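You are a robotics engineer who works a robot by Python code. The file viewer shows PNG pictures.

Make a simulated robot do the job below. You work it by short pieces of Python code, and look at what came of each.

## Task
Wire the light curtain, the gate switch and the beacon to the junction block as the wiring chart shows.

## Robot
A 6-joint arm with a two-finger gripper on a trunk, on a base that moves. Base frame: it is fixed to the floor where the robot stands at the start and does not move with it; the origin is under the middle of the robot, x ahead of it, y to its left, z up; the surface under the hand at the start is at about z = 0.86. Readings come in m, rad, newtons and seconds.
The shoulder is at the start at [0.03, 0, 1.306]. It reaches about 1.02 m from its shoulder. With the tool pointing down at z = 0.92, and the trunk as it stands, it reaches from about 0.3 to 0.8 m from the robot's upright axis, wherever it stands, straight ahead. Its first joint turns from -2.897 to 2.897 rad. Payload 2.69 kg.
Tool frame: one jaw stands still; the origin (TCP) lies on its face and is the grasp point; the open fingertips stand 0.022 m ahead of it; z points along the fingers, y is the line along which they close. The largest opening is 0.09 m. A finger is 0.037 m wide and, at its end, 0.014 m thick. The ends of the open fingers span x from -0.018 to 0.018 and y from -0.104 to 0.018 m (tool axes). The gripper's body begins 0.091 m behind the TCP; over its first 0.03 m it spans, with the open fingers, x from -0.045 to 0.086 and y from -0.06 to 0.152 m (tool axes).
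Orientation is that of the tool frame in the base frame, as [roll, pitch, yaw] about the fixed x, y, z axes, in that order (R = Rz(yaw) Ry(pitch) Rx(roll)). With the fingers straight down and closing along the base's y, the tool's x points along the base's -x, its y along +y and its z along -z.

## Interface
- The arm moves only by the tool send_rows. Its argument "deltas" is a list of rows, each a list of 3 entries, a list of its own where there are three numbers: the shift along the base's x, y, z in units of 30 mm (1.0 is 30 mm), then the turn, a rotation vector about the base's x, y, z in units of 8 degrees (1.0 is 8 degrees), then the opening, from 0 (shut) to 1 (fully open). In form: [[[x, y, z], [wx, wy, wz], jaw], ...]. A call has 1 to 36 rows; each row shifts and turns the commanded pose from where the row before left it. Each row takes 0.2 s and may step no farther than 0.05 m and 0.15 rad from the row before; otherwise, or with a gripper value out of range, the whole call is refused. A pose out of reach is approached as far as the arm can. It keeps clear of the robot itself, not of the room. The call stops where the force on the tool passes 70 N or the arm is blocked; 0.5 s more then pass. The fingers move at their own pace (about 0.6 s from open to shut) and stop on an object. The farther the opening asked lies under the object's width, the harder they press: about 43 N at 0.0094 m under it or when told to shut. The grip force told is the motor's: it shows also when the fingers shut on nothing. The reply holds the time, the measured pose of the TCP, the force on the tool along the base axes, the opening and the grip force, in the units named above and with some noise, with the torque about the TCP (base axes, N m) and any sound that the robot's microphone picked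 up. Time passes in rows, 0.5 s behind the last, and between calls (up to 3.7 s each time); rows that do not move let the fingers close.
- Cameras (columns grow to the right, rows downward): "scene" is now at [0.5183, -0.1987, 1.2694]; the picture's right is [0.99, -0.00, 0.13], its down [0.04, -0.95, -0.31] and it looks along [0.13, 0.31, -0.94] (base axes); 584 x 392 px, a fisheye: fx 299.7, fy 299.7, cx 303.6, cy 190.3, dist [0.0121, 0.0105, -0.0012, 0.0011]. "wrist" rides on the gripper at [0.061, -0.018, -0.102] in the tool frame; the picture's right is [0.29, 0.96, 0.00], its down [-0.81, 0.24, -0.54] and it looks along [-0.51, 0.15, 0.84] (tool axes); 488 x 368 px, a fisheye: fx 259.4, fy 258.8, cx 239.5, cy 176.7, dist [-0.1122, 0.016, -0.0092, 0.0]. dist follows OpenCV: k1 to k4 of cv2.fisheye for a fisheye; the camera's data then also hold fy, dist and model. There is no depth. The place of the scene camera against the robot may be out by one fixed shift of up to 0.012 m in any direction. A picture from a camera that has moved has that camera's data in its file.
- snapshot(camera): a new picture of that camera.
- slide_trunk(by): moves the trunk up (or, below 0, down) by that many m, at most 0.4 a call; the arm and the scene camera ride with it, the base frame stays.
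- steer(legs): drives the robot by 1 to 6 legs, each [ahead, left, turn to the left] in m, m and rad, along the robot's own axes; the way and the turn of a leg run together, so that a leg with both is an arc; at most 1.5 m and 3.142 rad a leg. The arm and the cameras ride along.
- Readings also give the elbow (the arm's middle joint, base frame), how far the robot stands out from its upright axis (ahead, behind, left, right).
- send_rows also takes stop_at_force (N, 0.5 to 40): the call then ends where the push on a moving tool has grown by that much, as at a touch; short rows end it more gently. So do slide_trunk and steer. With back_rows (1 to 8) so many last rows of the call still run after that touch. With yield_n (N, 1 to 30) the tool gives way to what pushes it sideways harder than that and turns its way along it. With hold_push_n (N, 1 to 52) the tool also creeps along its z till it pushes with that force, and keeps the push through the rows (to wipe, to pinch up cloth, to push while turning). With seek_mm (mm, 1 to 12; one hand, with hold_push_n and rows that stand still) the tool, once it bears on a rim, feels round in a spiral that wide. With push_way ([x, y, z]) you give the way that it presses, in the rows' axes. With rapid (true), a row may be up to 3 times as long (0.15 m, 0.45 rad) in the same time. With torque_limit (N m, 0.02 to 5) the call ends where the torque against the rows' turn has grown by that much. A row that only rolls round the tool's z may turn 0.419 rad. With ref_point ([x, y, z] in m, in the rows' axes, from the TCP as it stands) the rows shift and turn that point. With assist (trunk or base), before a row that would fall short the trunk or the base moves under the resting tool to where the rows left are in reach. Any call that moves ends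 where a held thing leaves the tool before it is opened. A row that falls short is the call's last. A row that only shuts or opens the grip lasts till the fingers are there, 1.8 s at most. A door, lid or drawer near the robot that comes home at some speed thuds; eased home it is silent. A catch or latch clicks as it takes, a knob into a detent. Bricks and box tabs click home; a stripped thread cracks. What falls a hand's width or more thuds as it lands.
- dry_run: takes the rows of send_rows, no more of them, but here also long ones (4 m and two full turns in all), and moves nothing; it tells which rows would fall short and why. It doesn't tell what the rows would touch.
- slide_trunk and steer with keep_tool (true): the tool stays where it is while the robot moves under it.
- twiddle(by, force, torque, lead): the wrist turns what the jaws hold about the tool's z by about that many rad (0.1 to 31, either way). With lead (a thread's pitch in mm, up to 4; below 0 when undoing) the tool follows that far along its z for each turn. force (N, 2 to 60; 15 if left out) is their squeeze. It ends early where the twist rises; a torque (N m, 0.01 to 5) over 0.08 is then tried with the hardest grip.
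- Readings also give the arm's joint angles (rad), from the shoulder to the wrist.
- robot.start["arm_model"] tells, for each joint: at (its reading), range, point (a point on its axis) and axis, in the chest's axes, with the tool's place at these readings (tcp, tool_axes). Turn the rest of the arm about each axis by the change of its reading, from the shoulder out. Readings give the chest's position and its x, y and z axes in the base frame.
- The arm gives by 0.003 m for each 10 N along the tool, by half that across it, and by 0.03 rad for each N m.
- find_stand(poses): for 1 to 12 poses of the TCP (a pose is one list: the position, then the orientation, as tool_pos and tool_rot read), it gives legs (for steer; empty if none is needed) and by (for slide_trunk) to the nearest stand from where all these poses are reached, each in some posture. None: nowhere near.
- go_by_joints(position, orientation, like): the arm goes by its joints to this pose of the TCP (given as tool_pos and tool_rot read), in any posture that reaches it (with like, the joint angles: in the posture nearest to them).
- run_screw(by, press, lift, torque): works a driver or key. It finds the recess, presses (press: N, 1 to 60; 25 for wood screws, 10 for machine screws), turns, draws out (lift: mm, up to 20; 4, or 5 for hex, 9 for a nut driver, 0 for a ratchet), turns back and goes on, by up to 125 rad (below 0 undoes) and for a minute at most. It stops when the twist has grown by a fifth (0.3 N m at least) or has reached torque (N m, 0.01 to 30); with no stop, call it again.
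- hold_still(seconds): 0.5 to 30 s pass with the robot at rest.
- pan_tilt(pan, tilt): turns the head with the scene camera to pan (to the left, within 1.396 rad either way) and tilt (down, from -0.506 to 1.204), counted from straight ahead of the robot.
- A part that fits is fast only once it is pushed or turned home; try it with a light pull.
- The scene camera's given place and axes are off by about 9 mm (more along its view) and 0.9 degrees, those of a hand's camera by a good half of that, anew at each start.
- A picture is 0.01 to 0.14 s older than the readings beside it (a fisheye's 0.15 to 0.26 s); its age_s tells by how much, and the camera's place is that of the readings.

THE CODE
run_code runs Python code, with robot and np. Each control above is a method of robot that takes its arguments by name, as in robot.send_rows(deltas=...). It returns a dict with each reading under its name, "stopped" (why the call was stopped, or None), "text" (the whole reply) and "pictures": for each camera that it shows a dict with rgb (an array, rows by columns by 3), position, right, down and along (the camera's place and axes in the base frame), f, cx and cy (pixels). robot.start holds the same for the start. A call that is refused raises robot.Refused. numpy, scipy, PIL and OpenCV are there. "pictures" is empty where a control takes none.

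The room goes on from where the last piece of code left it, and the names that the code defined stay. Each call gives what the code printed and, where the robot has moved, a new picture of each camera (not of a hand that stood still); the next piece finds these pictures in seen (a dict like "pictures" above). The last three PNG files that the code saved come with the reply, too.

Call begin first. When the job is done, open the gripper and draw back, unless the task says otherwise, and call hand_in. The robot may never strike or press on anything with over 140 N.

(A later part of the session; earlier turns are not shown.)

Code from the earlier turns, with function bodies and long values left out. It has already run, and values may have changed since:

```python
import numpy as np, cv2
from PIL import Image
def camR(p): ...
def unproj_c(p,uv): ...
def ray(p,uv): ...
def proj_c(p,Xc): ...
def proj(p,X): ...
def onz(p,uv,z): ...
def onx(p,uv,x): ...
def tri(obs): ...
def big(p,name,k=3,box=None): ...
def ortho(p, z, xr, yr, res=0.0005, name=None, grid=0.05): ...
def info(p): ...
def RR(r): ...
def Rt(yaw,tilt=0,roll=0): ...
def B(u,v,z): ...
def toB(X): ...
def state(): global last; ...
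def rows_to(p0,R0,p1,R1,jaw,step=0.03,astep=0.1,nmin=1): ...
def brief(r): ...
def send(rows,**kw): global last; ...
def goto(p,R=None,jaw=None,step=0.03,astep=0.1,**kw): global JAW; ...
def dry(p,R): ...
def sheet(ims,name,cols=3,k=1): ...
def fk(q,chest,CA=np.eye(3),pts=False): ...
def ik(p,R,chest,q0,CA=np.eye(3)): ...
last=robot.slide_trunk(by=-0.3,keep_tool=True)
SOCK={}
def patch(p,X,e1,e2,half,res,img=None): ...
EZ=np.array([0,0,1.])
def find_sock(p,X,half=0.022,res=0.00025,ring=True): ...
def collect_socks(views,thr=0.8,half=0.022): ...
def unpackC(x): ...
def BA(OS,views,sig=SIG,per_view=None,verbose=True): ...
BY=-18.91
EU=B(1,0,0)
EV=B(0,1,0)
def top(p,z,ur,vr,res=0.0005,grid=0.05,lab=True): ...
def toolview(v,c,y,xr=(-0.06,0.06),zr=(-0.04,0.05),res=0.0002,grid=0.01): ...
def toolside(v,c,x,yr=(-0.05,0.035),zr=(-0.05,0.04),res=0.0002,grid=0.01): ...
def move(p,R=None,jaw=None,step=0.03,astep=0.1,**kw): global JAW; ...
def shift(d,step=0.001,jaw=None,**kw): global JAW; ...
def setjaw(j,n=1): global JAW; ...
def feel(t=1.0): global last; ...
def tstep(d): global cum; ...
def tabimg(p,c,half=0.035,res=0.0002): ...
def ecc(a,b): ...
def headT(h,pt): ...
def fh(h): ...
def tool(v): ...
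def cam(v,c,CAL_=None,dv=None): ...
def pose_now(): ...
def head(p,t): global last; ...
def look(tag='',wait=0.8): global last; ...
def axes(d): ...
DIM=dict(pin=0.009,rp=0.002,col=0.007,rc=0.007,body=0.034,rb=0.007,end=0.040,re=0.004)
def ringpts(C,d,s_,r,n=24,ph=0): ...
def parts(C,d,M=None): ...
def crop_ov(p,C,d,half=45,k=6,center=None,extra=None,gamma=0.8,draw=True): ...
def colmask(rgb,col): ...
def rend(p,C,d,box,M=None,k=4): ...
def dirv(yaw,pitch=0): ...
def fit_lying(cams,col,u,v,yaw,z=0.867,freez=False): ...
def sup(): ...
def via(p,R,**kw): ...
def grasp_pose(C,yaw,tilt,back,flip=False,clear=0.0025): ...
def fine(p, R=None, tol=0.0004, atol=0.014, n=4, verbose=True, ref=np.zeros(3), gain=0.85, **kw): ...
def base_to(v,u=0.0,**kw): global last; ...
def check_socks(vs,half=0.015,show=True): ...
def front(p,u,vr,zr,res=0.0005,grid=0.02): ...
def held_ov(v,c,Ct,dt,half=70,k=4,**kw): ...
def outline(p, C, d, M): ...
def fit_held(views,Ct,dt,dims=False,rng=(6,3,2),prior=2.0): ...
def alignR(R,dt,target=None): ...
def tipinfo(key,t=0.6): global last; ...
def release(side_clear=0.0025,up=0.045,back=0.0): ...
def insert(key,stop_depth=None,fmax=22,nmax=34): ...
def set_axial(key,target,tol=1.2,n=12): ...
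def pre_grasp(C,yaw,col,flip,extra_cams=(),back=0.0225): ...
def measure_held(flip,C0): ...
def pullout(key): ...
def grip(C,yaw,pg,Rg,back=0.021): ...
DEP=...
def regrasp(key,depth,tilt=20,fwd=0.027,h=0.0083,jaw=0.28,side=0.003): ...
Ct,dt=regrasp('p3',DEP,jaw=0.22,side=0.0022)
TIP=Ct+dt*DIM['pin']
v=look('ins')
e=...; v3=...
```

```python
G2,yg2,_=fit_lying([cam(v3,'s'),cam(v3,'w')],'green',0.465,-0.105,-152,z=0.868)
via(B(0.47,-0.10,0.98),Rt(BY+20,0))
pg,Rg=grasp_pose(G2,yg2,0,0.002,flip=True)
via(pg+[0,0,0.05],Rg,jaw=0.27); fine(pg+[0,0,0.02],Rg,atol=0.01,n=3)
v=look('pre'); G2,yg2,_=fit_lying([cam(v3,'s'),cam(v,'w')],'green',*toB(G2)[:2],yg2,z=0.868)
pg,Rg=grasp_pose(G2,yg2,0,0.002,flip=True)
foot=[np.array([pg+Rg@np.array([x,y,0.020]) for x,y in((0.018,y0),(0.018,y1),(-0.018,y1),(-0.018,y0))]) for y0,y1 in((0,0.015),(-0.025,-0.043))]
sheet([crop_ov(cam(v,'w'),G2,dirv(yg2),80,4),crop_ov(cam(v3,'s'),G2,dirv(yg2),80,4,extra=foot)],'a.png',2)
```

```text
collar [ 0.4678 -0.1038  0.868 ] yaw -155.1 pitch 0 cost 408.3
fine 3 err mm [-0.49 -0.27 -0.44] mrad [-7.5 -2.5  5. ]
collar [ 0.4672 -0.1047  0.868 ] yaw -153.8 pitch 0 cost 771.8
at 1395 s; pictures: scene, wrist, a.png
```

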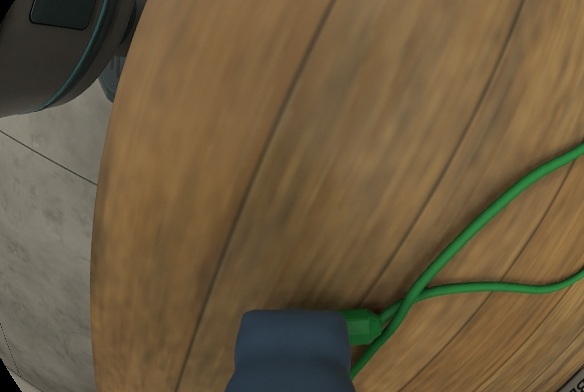

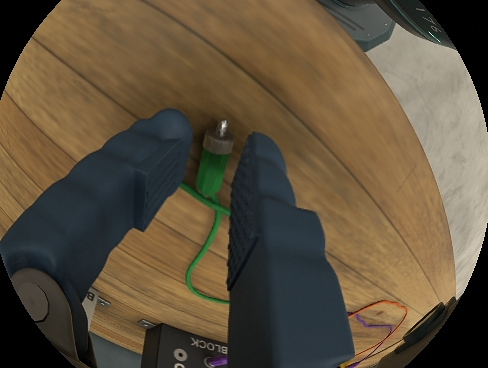

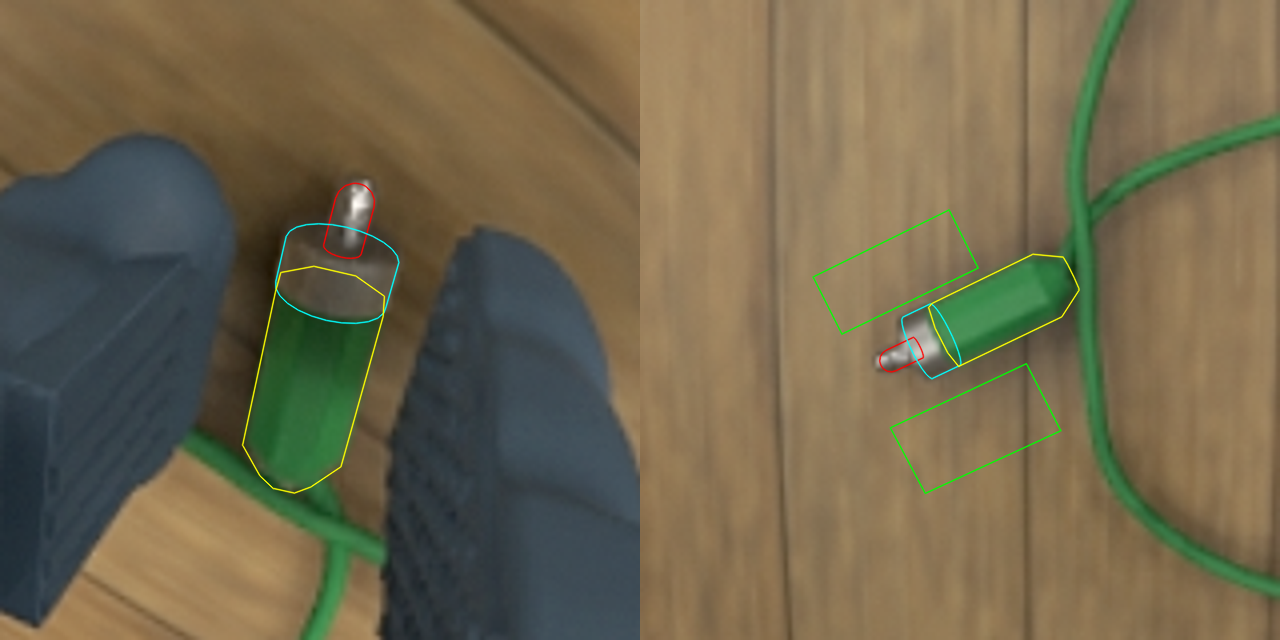

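```python
pg,Rg=grasp_pose(G2,yg2,0,0.005,flip=True)
fine(pg+[0,0,0.004],Rg,stop_at_force=4,n=3)
r=shift([0,0,-0.0065],0.0005,stop_at_force=3); p,R=feel()
gap=-(R.T@(G2-0.01*dirv(yg2)-p))[1]-DIM['rb']
shift(-Rg[:,1]*(gap-0.0003)+[0,0,-0.0003],0.001)
for j in (0.19,0.14,0.10):
    setjaw(j); feel(0.5)
shift([0,0,0.003],0.001); feel(0.5); ims=[]
for (u_,v_,yw) in((0.435,-0.10,-5),(0.425,-0.03,-60),(0.43,0.08,-85)):
    r=via(B(u_,v_,0.886),Rt(BY+yw,0),step=0.005,astep=0.04,stop_at_force=5); feel(0.5); ims.append(look('drag')['w']['rgb'])
    if r['stopped']: break
sheet(ims,'a.png',3,1.2)
```

```text
fine 3 err mm [-0.84  0.24 -0.27] mrad [ 4.7  3.9 -1.8]
STOPPED: stopped in row 13: the force on the tool changed by as much as was asked; the commanded pose now lies on the row's line, as far along as the tool got
  B [ 0.4681 -0.0937  0.8822] F(uvz) [0.5 0.7 1.3] T [-0.04, -0.02, -0.02] w 0.0237 ff 0.1
  B [ 0.469  -0.0951  0.8826] F(uvz) [ 0.7 -0.2 -0.3] T [-0.02, -0.01, -0.01] w 0.0166 ff 0.1
  B [ 0.4687 -0.0952  0.8823] F(uvz) [-0.2 -0.2  1. ] T [0.0, -0.02, -0.01] w 0.0128 ff 0.1
  B [ 0.4684 -0.0955  0.8822] F(uvz) [-0.8  0.2 -0.2] T [0.0, 0.03, -0.02] w 0.0122 ff 12.9
  B [ 0.4687 -0.0953  0.8852] F(uvz) [ 0.4 -0.3 -1.1] T [-0.02, -0.01, 0.01] w 0.0122 ff 12.4
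  B [ 0.4348 -0.1001  0.8862] F(uvz) [-0.2  0.3 -1. ] T [0.01, 0.01, -0.03] w 0.0122 ff 12.2
  B [ 0.4252 -0.0287  0.8869] F(uvz) [-1.2  0.   0.1] T [-0.01, 0.01, -0.01] w 0.0116 ff 12.0
  B [0.4291 0.0804 0.8868] F(uvz) [ 0.7 -0.6 -1. ] T [-0.02, 0.02, -0.04] w 0.0116 ff 11.8
at 1426 s; pictures: scene, wrist, a.png
```

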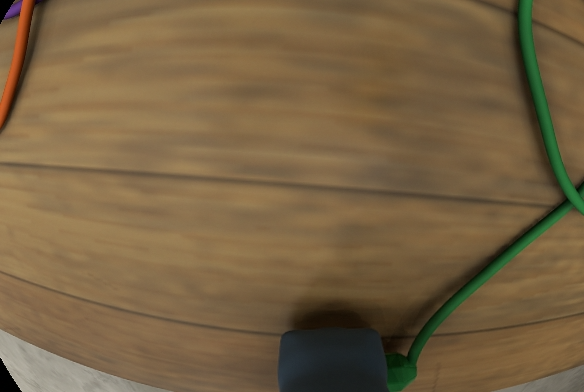

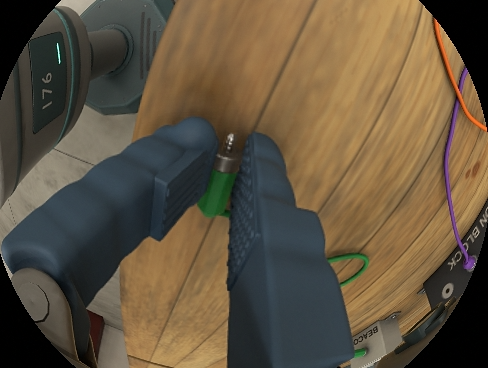

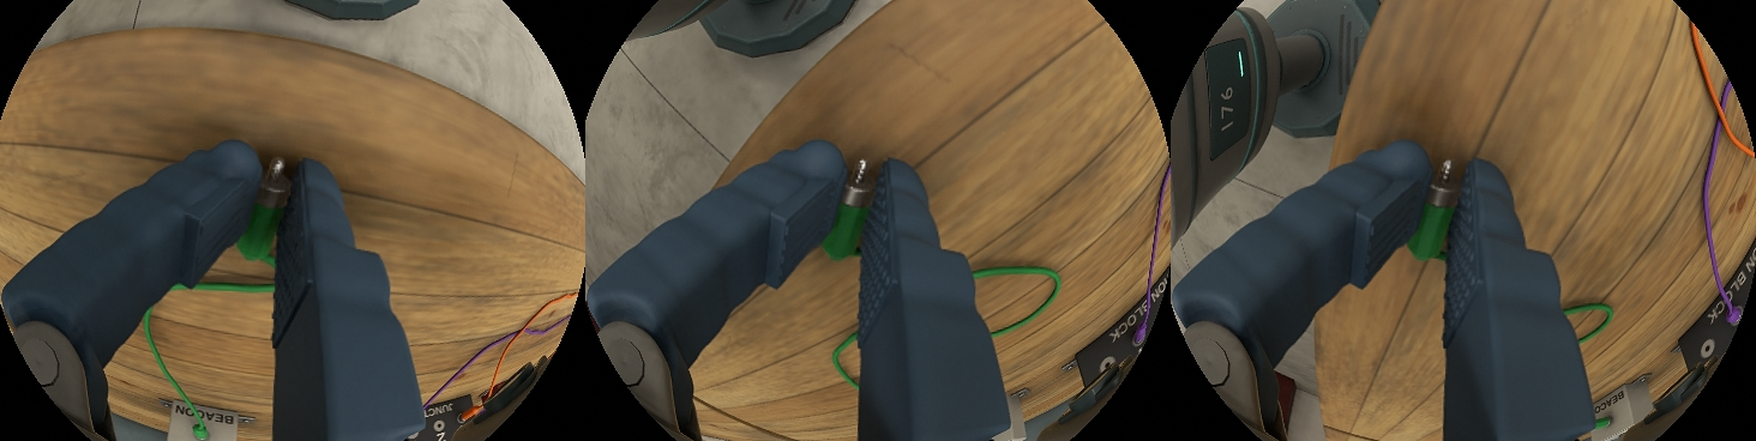

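```python
r=via(B(0.425,0.17,0.886),Rt(BY-50,0),step=0.005,astep=0.04,stop_at_force=5); feel(0.5)
shift([0,0,-0.006],0.0005,stop_at_force=3)
p,R=pose_now(); Cg=p+R@np.array([0.005,-0.0068,0.0138])
for j in (0.15,0.2,0.28): setjaw(j)
shift(R[:,1]*0.002+[0,0,0.0005],0.001); shift([0,0,0.04],0.005); v1=look('placed')
via(B(0.48,-0.06,1.08),Rt(BY,0)); head(0,0.0); v3=look('map'); head(0,0.35)
Image.fromarray(top(cam(v3,'s'),0.864,(0.33,0.8),(-0.22,0.3),0.0006)).save('b.png')
G2,yg2,_=fit_lying([cam(v3,'s'),cam(v1,'w')],'green',*toB(Cg)[:2],130,z=0.868)
big(v1['w'],'a.png',1.6)
```

```text
B [0.425  0.1695 0.8867] F(uvz) [-0.6  0.4  0. ] T [0.02, -0.02, 0.0] w 0.0116 ff 11.2
STOPPED: stopped in row 10: the force on the tool changed by as much as was asked; the commanded pose now lies on the row's line, as far along as the tool got
collar [0.4201 0.1633 0.868 ] yaw 124.8 pitch 0 cost 166.8
at 1446 s; pictures: scene, wrist, b.png, a.png
```

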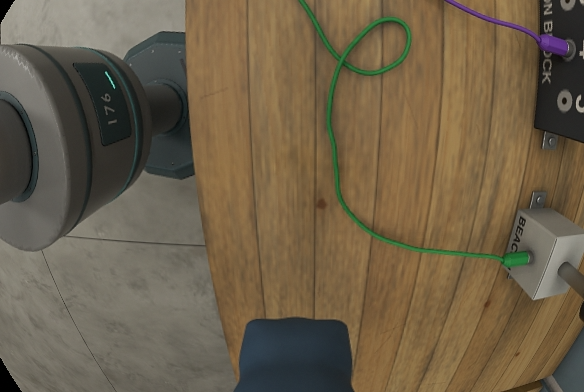

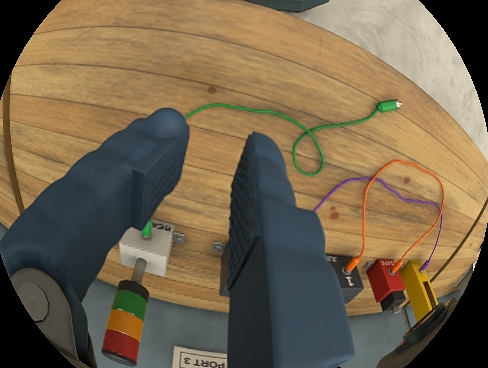

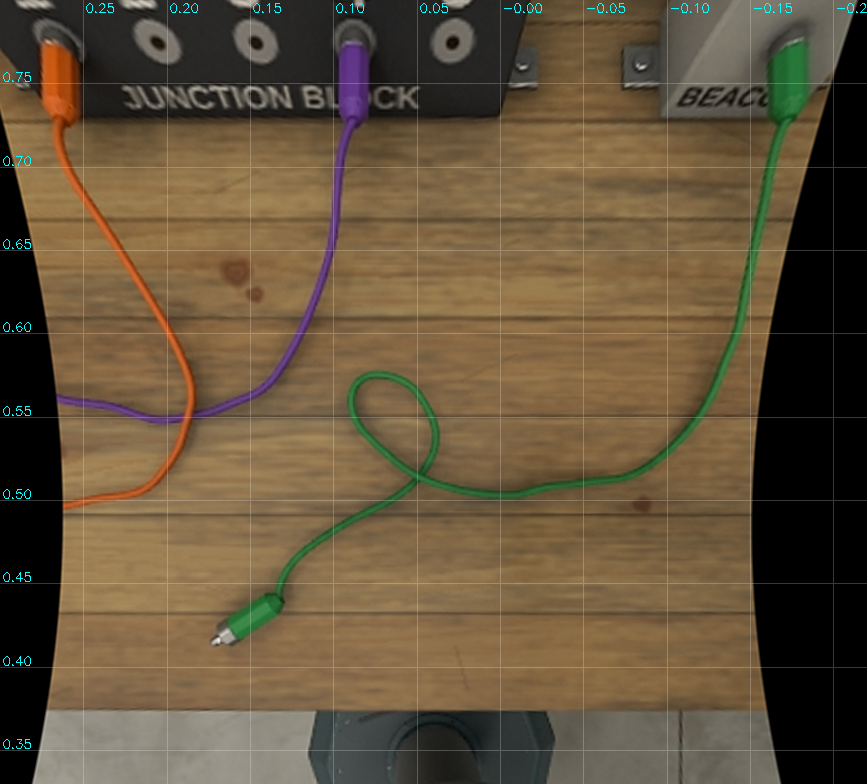

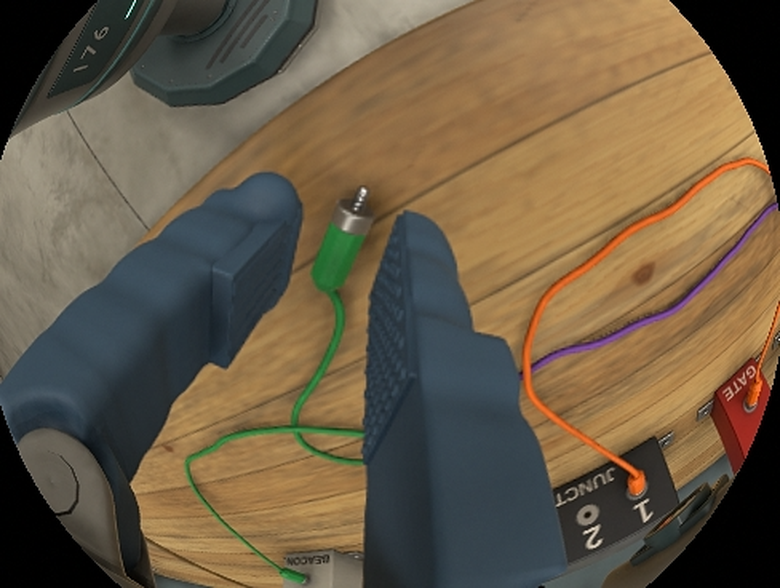

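```python
via(B(0.46,0.10,1.05),Rt(BY+70,0))
G2,yg2=pre_grasp(G2,yg2,'green',False,[cam(v1,'w')])
pg,Rg=grasp_pose(G2,yg2,0,0.0215)
Ct,dt=grip(G2,yg2,pg,Rg)
shift([0,0,0.005],0.001); feel()
if last['grip_width']>0.009:
    shift([0,0,0.03],0.004); feel(0.5)
    via(B(0.45,0.16,1.03),Rt(BY+100,0),step=0.01,astep=0.06); v1=look('carry')
    via(B(0.47,0.18,1.18),Rt(BY+70,0),step=0.008,astep=0.06,stop_at_force=4); feel(0.5)
    v=look('carry'); sheet([v1['w']['rgb'],v['w']['rgb']],'b.png',2,1.5)
```

```text
fine 3 err mm [-0.54  0.05  0.04] mrad [-1.2 -1.4 -4.9]
[-0.037, 0.25, 0.0, 2.143, 0.003, 0.747, -1.819]
collar [0.4201 0.1633 0.868 ] yaw 124.2 pitch 0 cost 358.2
fine 2 err mm [-0.29  0.03 -0.03] mrad [ 0.1 -4.4  2.8]
STOPPED: stopped in row 10: the force on the tool changed by as much as was asked; the commanded pose now lies on the row's line, as far along as the tool got
  B [0.424  0.1398 0.8821] F(uvz) [-0.7  0.6  0.5] T [-0.04, 0.01, -0.01] w 0.0251 ff 0.1
  B [0.426  0.1405 0.8821] F(uvz) [-0.1 -0.8 -0.1] T [-0.04, -0.03, 0.0] w 0.0251 ff 0.1
collar in tool [-0.0221 -0.0079  0.0141] dir [-1.      0.0029  0.0022]
  B [0.426  0.1404 0.8821] F(uvz) [0.5 0.6 1. ] T [0.01, 0.02, -0.01] w 0.0173 ff 0.0
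  B [0.426  0.1403 0.8824] F(uvz) [-0.3 -0.6  1.4] T [0.0, -0.01, -0.01] w 0.0122 ff 2.1
  B [0.4258 0.1407 0.8822] F(uvz) [ 0.9 -0.3  2.9] T [-0.04, -0.03, -0.01] w 0.0105 ff 36.3
  B [0.426  0.1412 0.8867] F(uvz) [-0.1 -0.  -0.8] T [-0.02, 0.03, 0.05] w 0.0105 ff 36.6
  B [0.4256 0.1408 0.9179] F(uvz) [ 1.   0.2 -0.3] T [0.01, 0.01, 0.0] w 0.0105 ff 36.1
  B [0.47   0.1804 1.1809] F(uvz) [-0.8 -0.1  0.7] T [0.02, 0.03, 0.04] w 0.0105 ff 36.9
at 1486 s; pictures: scene, wrist, a.png, b.png
```

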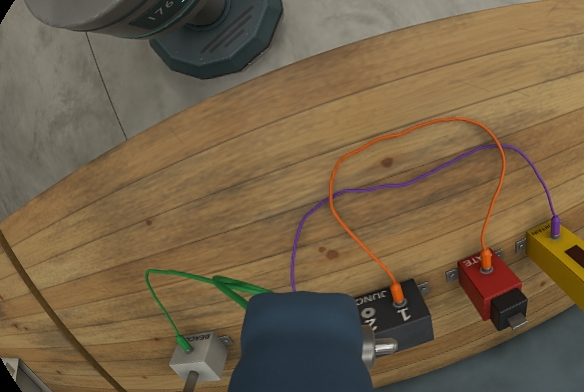

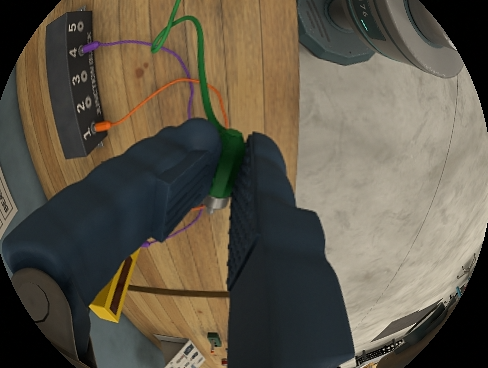

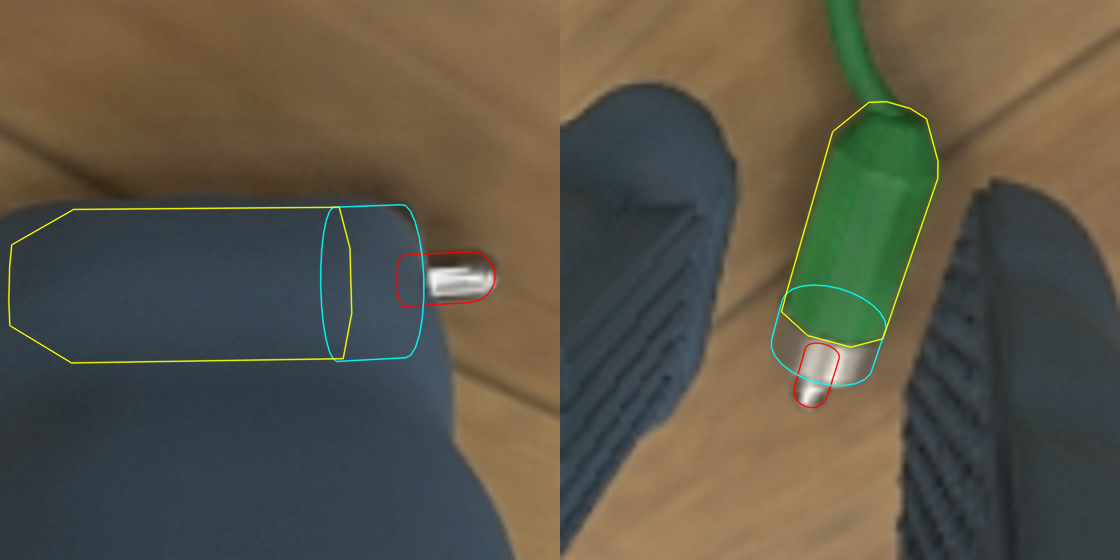

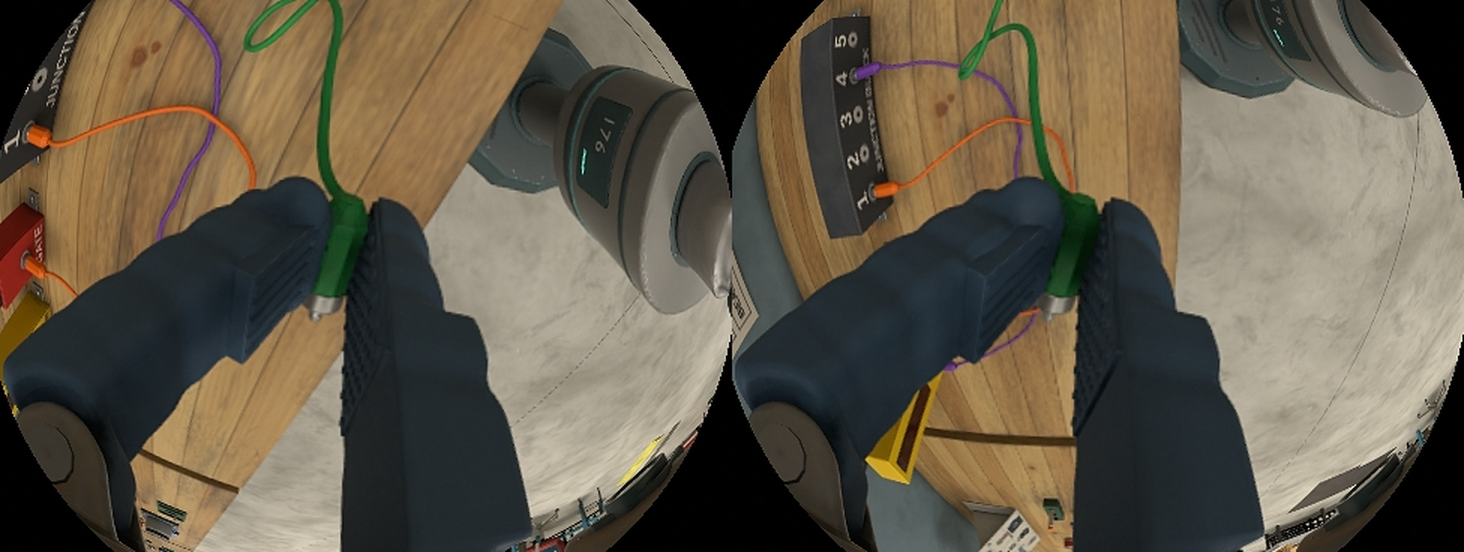

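```python
via(B(0.56,0.19,1.10),Rt(BY+35,0),step=0.01,astep=0.06)
via(B(0.635,0.16,0.99),Rt(BY+5,0),step=0.01,astep=0.06); v1=look('carry')
via(B(0.645,0.145,0.94),Rt(BY,0),step=0.008,astep=0.06,stop_at_force=5); feel(0.5)
Ct1,dt1=measure_held(False,Ct)
big(v1['w'],'a.png',2)
```

```text
B [0.6444 0.1459 0.9406] F(uvz) [ 0.1 -0.5  0.1] T [0.0, 0.02, 0.0] w 0.0096 ff 35.1
n [14, 27, 36, 33] rms 0.31 collar [-23.21  -6.28  14.73] dir [-1.    0.   -0.01] tip [-32.85  -6.28  14.64] {'rp': np.float64(2.62), 'rc': np.float64(7.83), 'pin': np.float64(9.64)}
at 1503 s; pictures: scene, wrist, h.png, a.png
```

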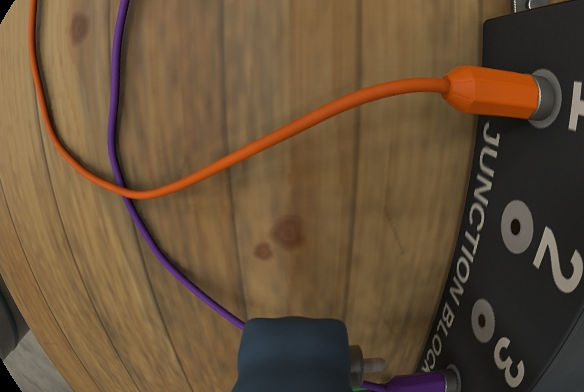

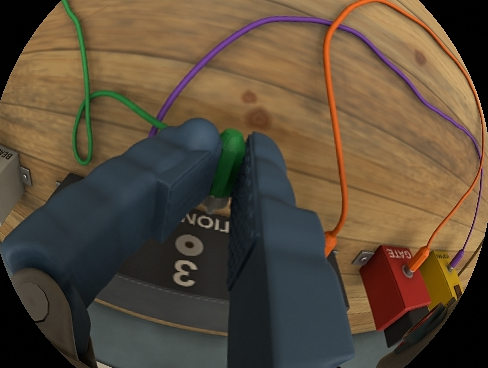

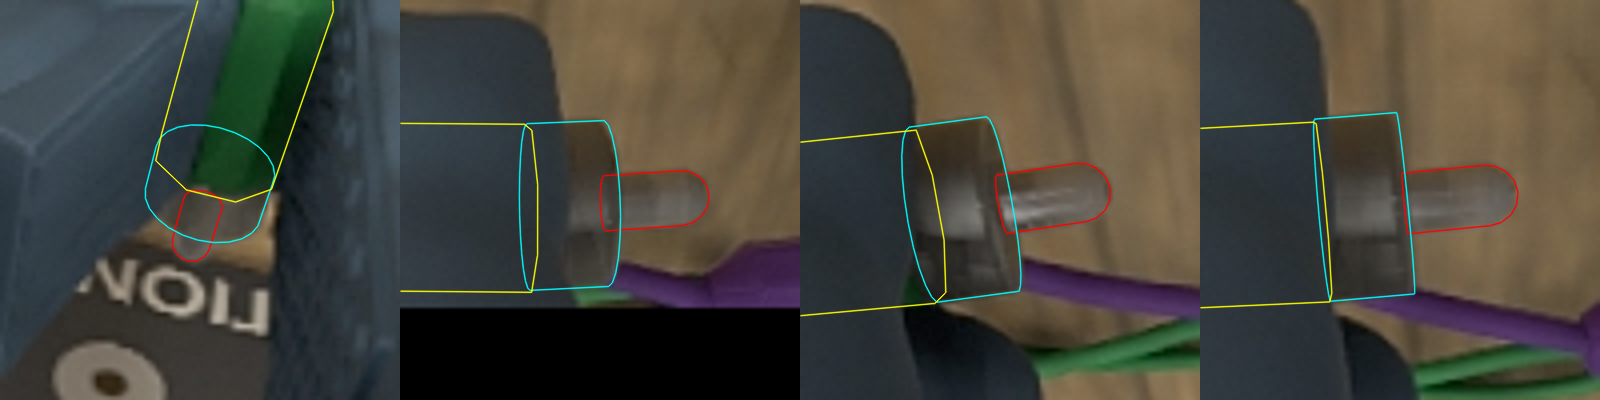

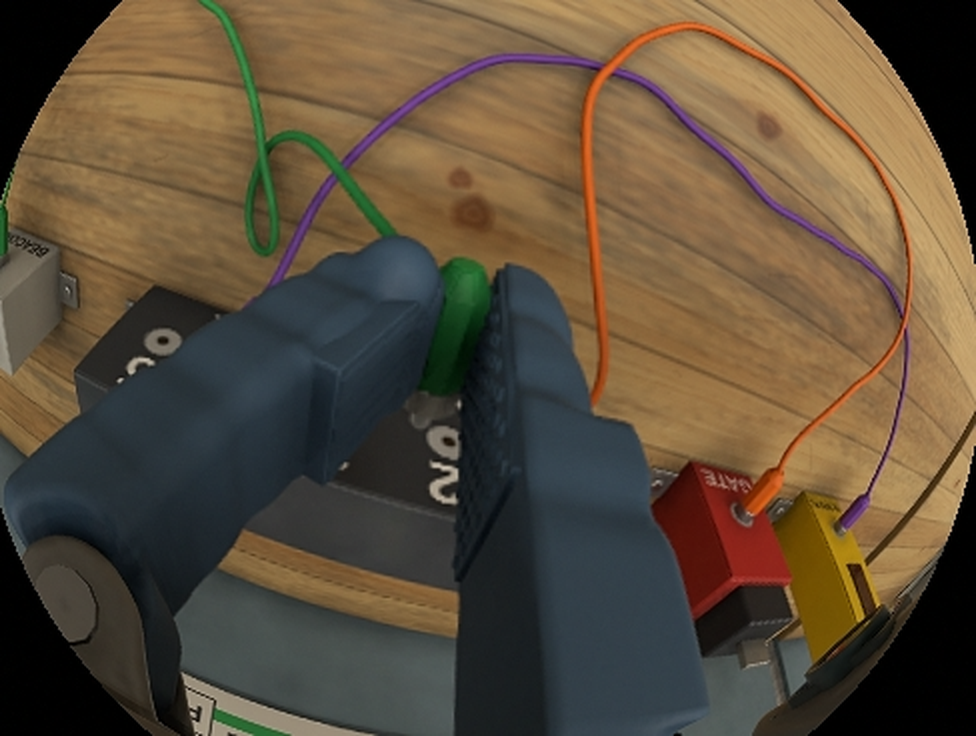

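```python
Ct,dt=Ct1+np.array([0,0.0001,0.0003]),dt1; TIP=Ct+dt*DIM['pin']
Rin=alignR(Rt(BY,0),dt)
via(SOCK['p3']-EU*0.016+EZ*0.015+EV*0.002-Rin@TIP,Rin,step=0.005,stop_at_force=4)
via(SOCK['p3']-EU*0.010-Rin@TIP,Rin,step=0.003,stop_at_force=4)
fine(SOCK['p3']-0.007*EU,Rin,ref=TIP,atol=0.012,stop_at_force=4,n=3)
v=look('pre'); print(v['r']['grip_width'])
sheet([held_ov(v,c,Ct,dt,60,4,gamma=0.7,extra=[ringpts(SOCK['p3'],EU,0,r_,25) for r_ in(0.0028,0.0105)]) for c in 'ws'],'a.png',2)
```

```text
fine 3 err mm [0.47 0.82 0.29] mrad [ 1.3  3.  -1.1]
0.0096
at 1511 s; pictures: scene, wrist, a.png
```

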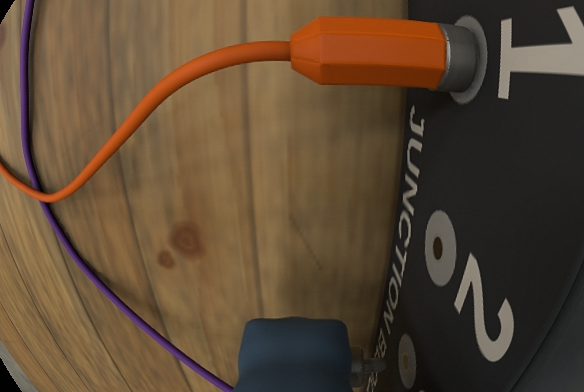

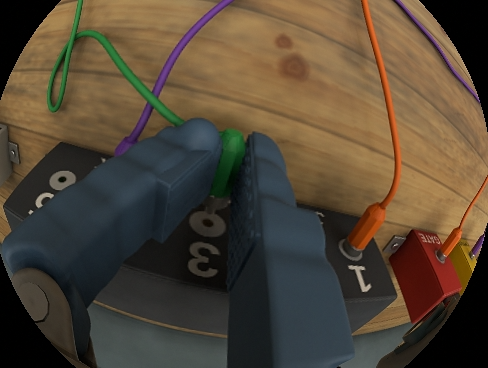

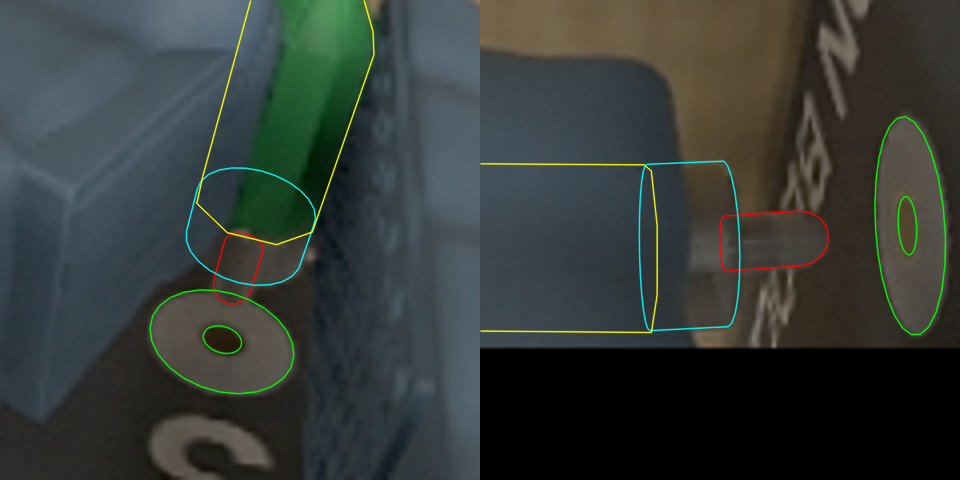

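```python
e,F=insert('p3',fmax=16)
v=look('ins'); sheet([held_ov(v,c,Ct,dt,60,4,gamma=0.7) for c in 'ws'],'a.png',2)
if e[0]>0.0088:
    set_axial('p3',3.5); e,F=set_axial('p3',-1.0)
```

```text
fine 4 err mm [ 0.67 -0.64  0.46] mrad [0. 0. 0.]
  tip mm [-2.85  0.56 -0.38] dir [0.001 0.003] F [ 0.1  0.4 -0.8] T [-0.02 -0.01  0.  ] w 0.0096
  tip mm [-1.17  0.28 -0.38] dir [0.001 0.003] F [-0.8 -0.9  0.5] T [0.03 0.02 0.  ] w 0.0096
  tip mm [-1.18  0.28 -0.39] dir [0.001 0.003] F [-1.  -0.5  0.5] T [ 0.02 -0.    0.  ] w 0.0096
  tip mm [-0.73 -0.73  0.41] dir [0.001 0.003] F [-1.1 -0.8  0.2] T [ 0.   -0.01  0.  ] w 0.0096
  tip mm [0.31 0.08 0.11] dir [ 0.001 -0.003] F [-1.6 -0.5 -2.8] T [-0.01  0.03  0.  ] w 0.0096
  tip mm [1.13 0.05 0.1 ] dir [ 0.001 -0.003] F [-1.5  0.2 -1.7] T [ 0.01  0.08 -0.01] w 0.0096
  tip mm [1.78 0.1  0.07] dir [-0.002 -0.004] F [-4.2 -2.  -0.7] T [-0.01  0.09 -0.07] w 0.0096
  tip mm [1.78 0.1  0.08] dir [-0.002 -0.004] F [-1.8 -1.9 -1.7] T [-0.03  0.13 -0.06] w 0.0096
  tip mm [2.31 0.14 0.09] dir [-0.    -0.004] F [-3.5 -1.3 -2.4] T [-0.01  0.1  -0.06] w 0.0096
  tip mm [3.09 0.13 0.02] dir [-0.001 -0.006] F [-6.6 -0.4 -1.6] T [ 0.01  0.16 -0.04] w 0.0096
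  tip mm [3.08 0.13 0.12] dir [-0.001 -0.006] F [-5.  -1.3 -1.3] T [-0.02  0.17 -0.07] w 0.0096
  tip mm [3.7  0.13 0.12] dir [-0.001 -0.007] F [-5.1 -0.6 -2.3] T [-0.01  0.18 -0.01] w 0.0096
  tip mm [4.07 0.09 0.1 ] dir [-0.001 -0.005] F [-6.4 -0.3  0.5] T [-0.04  0.1  -0.04] w 0.0096
  tip mm [4.61 0.15 0.08] dir [-0.002 -0.009] F [-9.  -1.1 -1.6] T [-0.    0.19 -0.06] w 0.0096
  tip mm [4.9  0.08 0.06] dir [-0.002 -0.008] F [-9.4 -0.5 -0.8] T [ 0.01  0.15 -0.12] w 0.0096
  tip mm [5.15 0.16 0.06] dir [-0.002 -0.008] F [-10.   -1.3   0.7] T [-0.04  0.14 -0.08] w 0.0096
  tip mm [5.8  0.07 0.05] dir [-0.003 -0.009] F [-12.7  -1.4   1.2] T [ 0.01  0.14 -0.12] w 0.0096
  tip mm [5.9  0.09 0.06] dir [-0.003 -0.009] F [-13.3  -1.7   0.5] T [-0.05  0.15 -0.13] w 0.0096
  tip mm [7.72 0.14 0.02] dir [ 0.    -0.006] F [-8.4  0.5 -0.8] T [-0.01  0.1  -0.04] w 0.0096
  >> heard: snap
  tip mm [8.3  0.08 0.03] dir [ 0.001 -0.008] F [-9.4  0.2  0.1] T [ 0.    0.17 -0.02] w 0.0096
  tip mm [9.58 0.06 0.01] dir [-0.002 -0.006] F [-9.6 -0.7  1.1] T [-0.    0.09 -0.06] w 0.0096
  tip mm [9.69 0.1  0.01] dir [-0.002 -0.007] F [-11.2  -1.1   1. ] T [-0.04  0.08 -0.12] w 0.0096
  tip mm [9.75 0.08 0.  ] dir [-0.002 -0.011] F [-14.4  -0.4  -0.6] T [-0.05  0.16 -0.14] w 0.0096
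  tip mm [9.69 0.07 0.01] dir [-0.001 -0.009] F [-14.8  -0.3   0.8] T [ 0.02  0.18 -0.09] w 0.0096
  tip mm [ 9.7   0.08 -0.02] dir [-0.003 -0.013] F [-17.5  -1.1  -1. ] T [-0.02  0.18 -0.11] w 0.0096
  tip mm [ 9.77  0.1  -0.02] dir [-0.003 -0.013] F [-17.8  -2.2  -0.4] T [-0.05  0.17 -0.16] w 0.0096
  tip mm [9.78 0.1  0.02] dir [-0.001 -0.009] F [-14.7   0.1   1. ] T [ 0.    0.15 -0.07] w 0.0096
  tip mm [9.71 0.04 0.08] dir [ 0.001 -0.005] F [-7.8  0.8  0.2] T [ 0.01  0.1  -0.07] w 0.0096
  tip mm [9.77 0.12 0.14] dir [ 0.004 -0.   ] F [ 1.8  1.7 -2.9] T [0.04 0.06 0.12] w 0.0096
  tip mm [9.7  0.1  0.14] dir [0.004 0.   ] F [ 2.5  2.6 -3.8] T [0.05 0.08 0.08] w 0.0096
  tip mm [9.7  0.1  0.14] dir [0.004 0.   ] F [ 2.5  2.2 -3.2] T [0.05 0.08 0.08] w 0.0096
  tip mm [9.7  0.1  0.13] dir [0.004 0.   ] F [ 2.9  2.  -2.9] T [0.08 0.05 0.06] w 0.0096
  tip mm [9.73 0.09 0.16] dir [ 0.004 -0.   ] F [-1.2  3.4 -0.2] T [0.04 0.   0.06] w 0.0096
at 1561 s; pictures: scene, wrist, a.png
```

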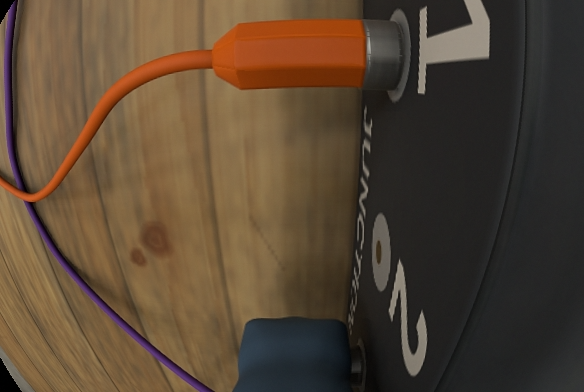

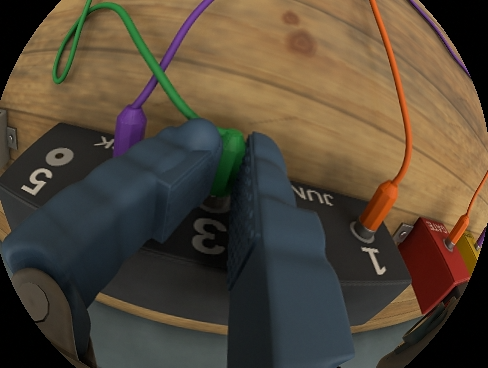

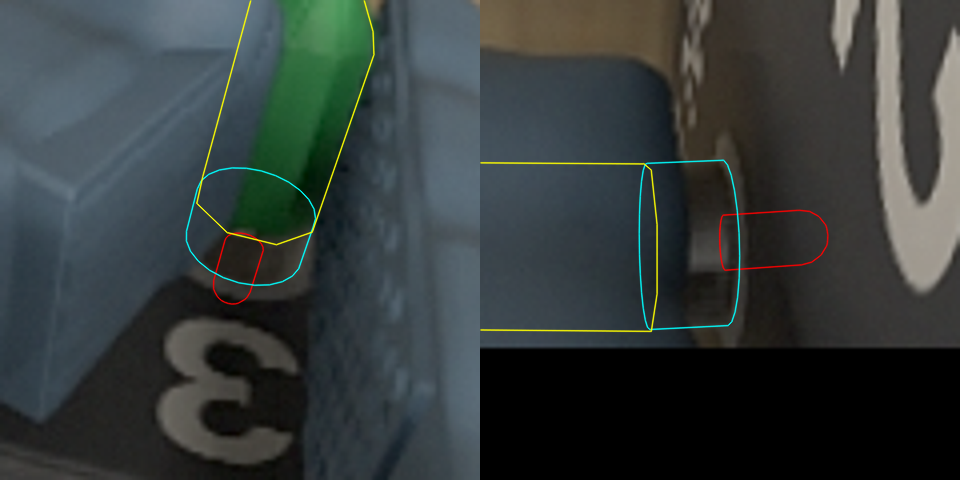

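```python
p,R=pose_now()
for j in (0.09,0.14,0.21): setjaw(j)
feel(0.5); shift(R[:,1]*0.002,0.001,stop_at_force=5); shift(EZ*0.03-EU*0.003,0.003,stop_at_force=4); shift(EZ*0.04-EU*0.02,0.006,stop_at_force=5)
via(B(0.64,0.14,1.02),Rt(BY,15)); head(-0.2,0.0)
ims=[]; FIN={}
def inspect(key,col):
    X=toB(SOCK[key]); via(B(0.665,X[1]-0.112,1.0),Rt(BY,20),step=0.02); v=look('final'); FIN[key]=v
    pc=cam(v,'s'); im=crop_ov(pc,SOCK[key],EU,65,4,gamma=0.75,draw=False,extra=[ringpts(SOCK[key],EU,-DIM['col'],DIM['rc'],25)])
    cv2.putText(im,key,(6,22),0,0.8,(0,255,255),2); ims.append(im)
for key,col in(('bea','green'),('p4','purple'),('p3','green'),('p1','orange'),('gate','orange'),('cur','purple')): inspect(key,col)
sheet(ims,'a.png',3)
```

```text
B [0.7076 0.1407 0.9208] F(uvz) [0.  2.  0.2] T [0.05, -0.01, 0.01] w 0.019 ff 0.1
at 1591 s; pictures: scene, wrist, a.png
```

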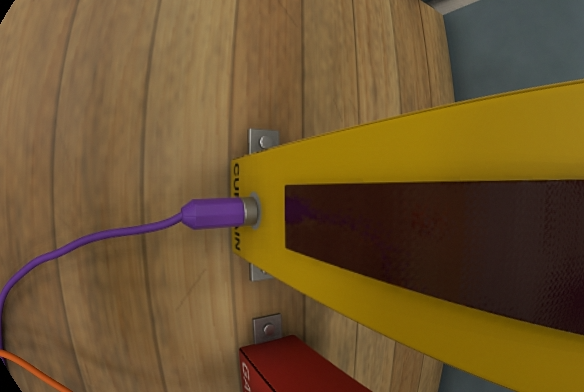

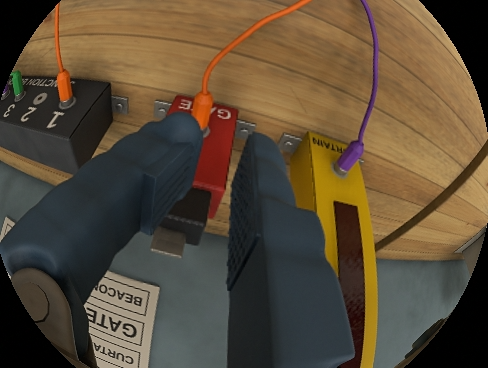

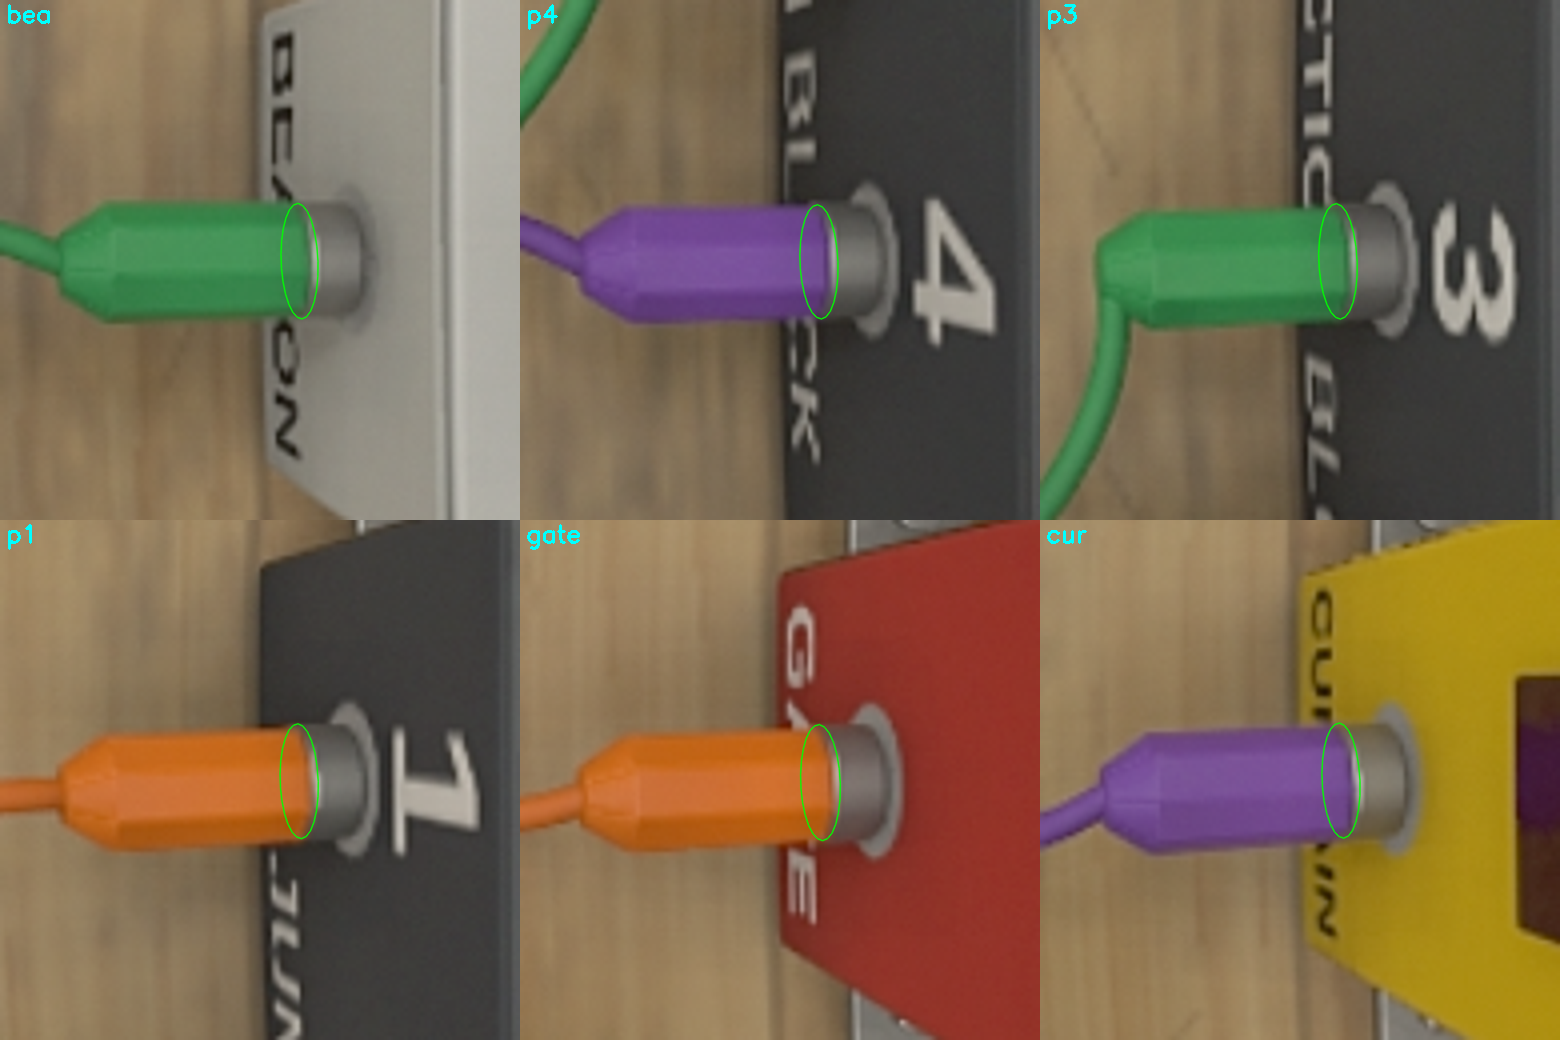

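```python
via(B(0.55,0.38,1.08),Rt(BY,15)); setjaw(1.0)
via(B(0.46,0.09,1.22),Rt(BY,5)); head(-0.35,0.0); v=look('end',wait=4)
print(brief(v['r']))
im=Image.fromarray(v['s']['rgb']).rotate(90,expand=True); im.resize((int(im.width*2.2),int(im.height*2.2)),Image.LANCZOS).save('a.png')
Image.fromarray(top(cam(v,'s'),0.875,(0.35,0.85),(-0.25,0.62),0.0007,grid=0)).save('b.png')
```

```text
t=1601.1 pos=[0.4644, -0.0627, 1.2219] rot=[3.138, 0.089, 2.814] F=[-0.1, 0.7, 0.1] T=[-0.02, 0.04, -0.01] w=0.0897 ff=0.0 stop=None
at 1601 s; pictures: scene, wrist, a.png, b.png
```

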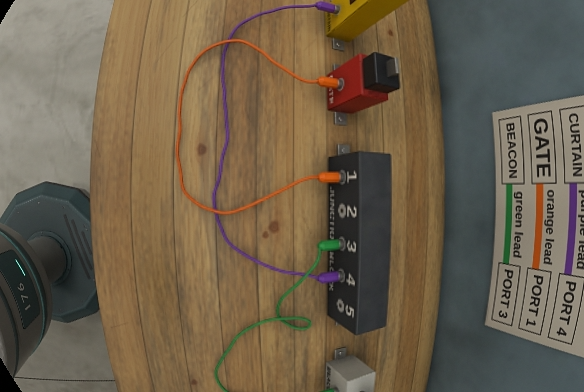

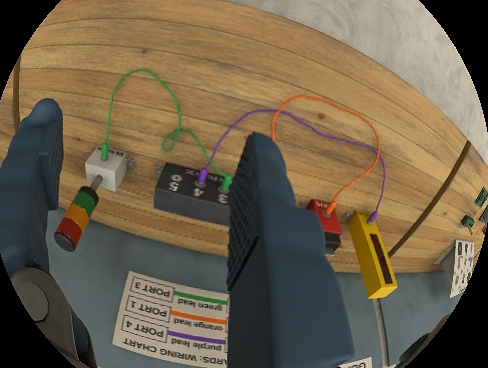

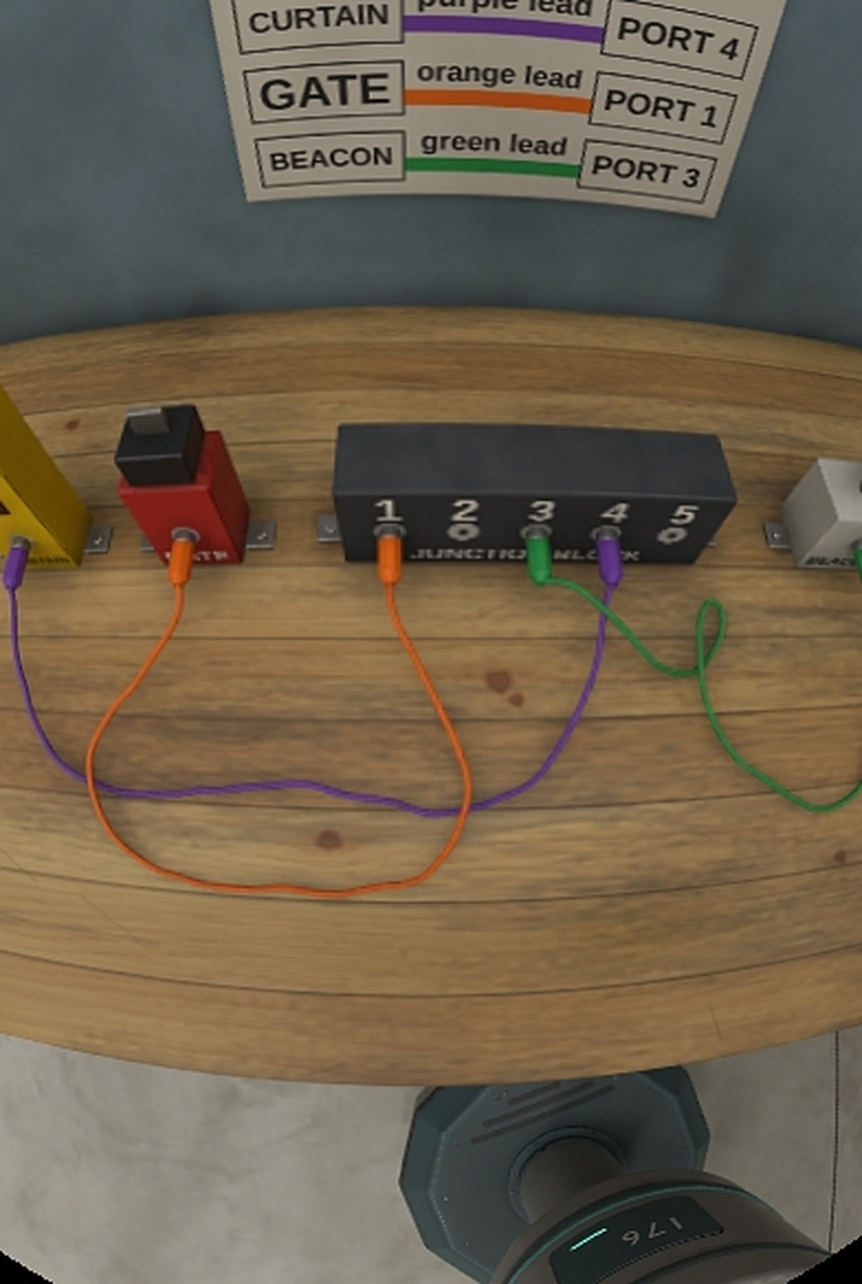

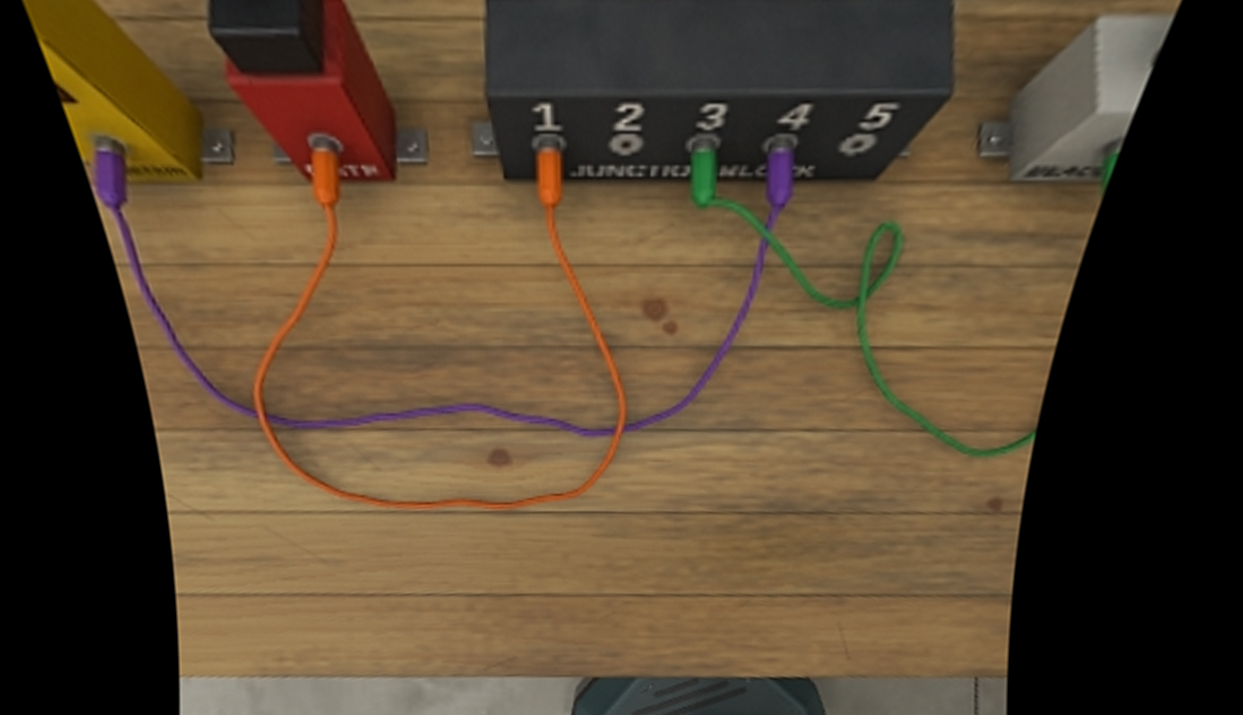

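Request:
hand_in()

```text
Handed in.
```

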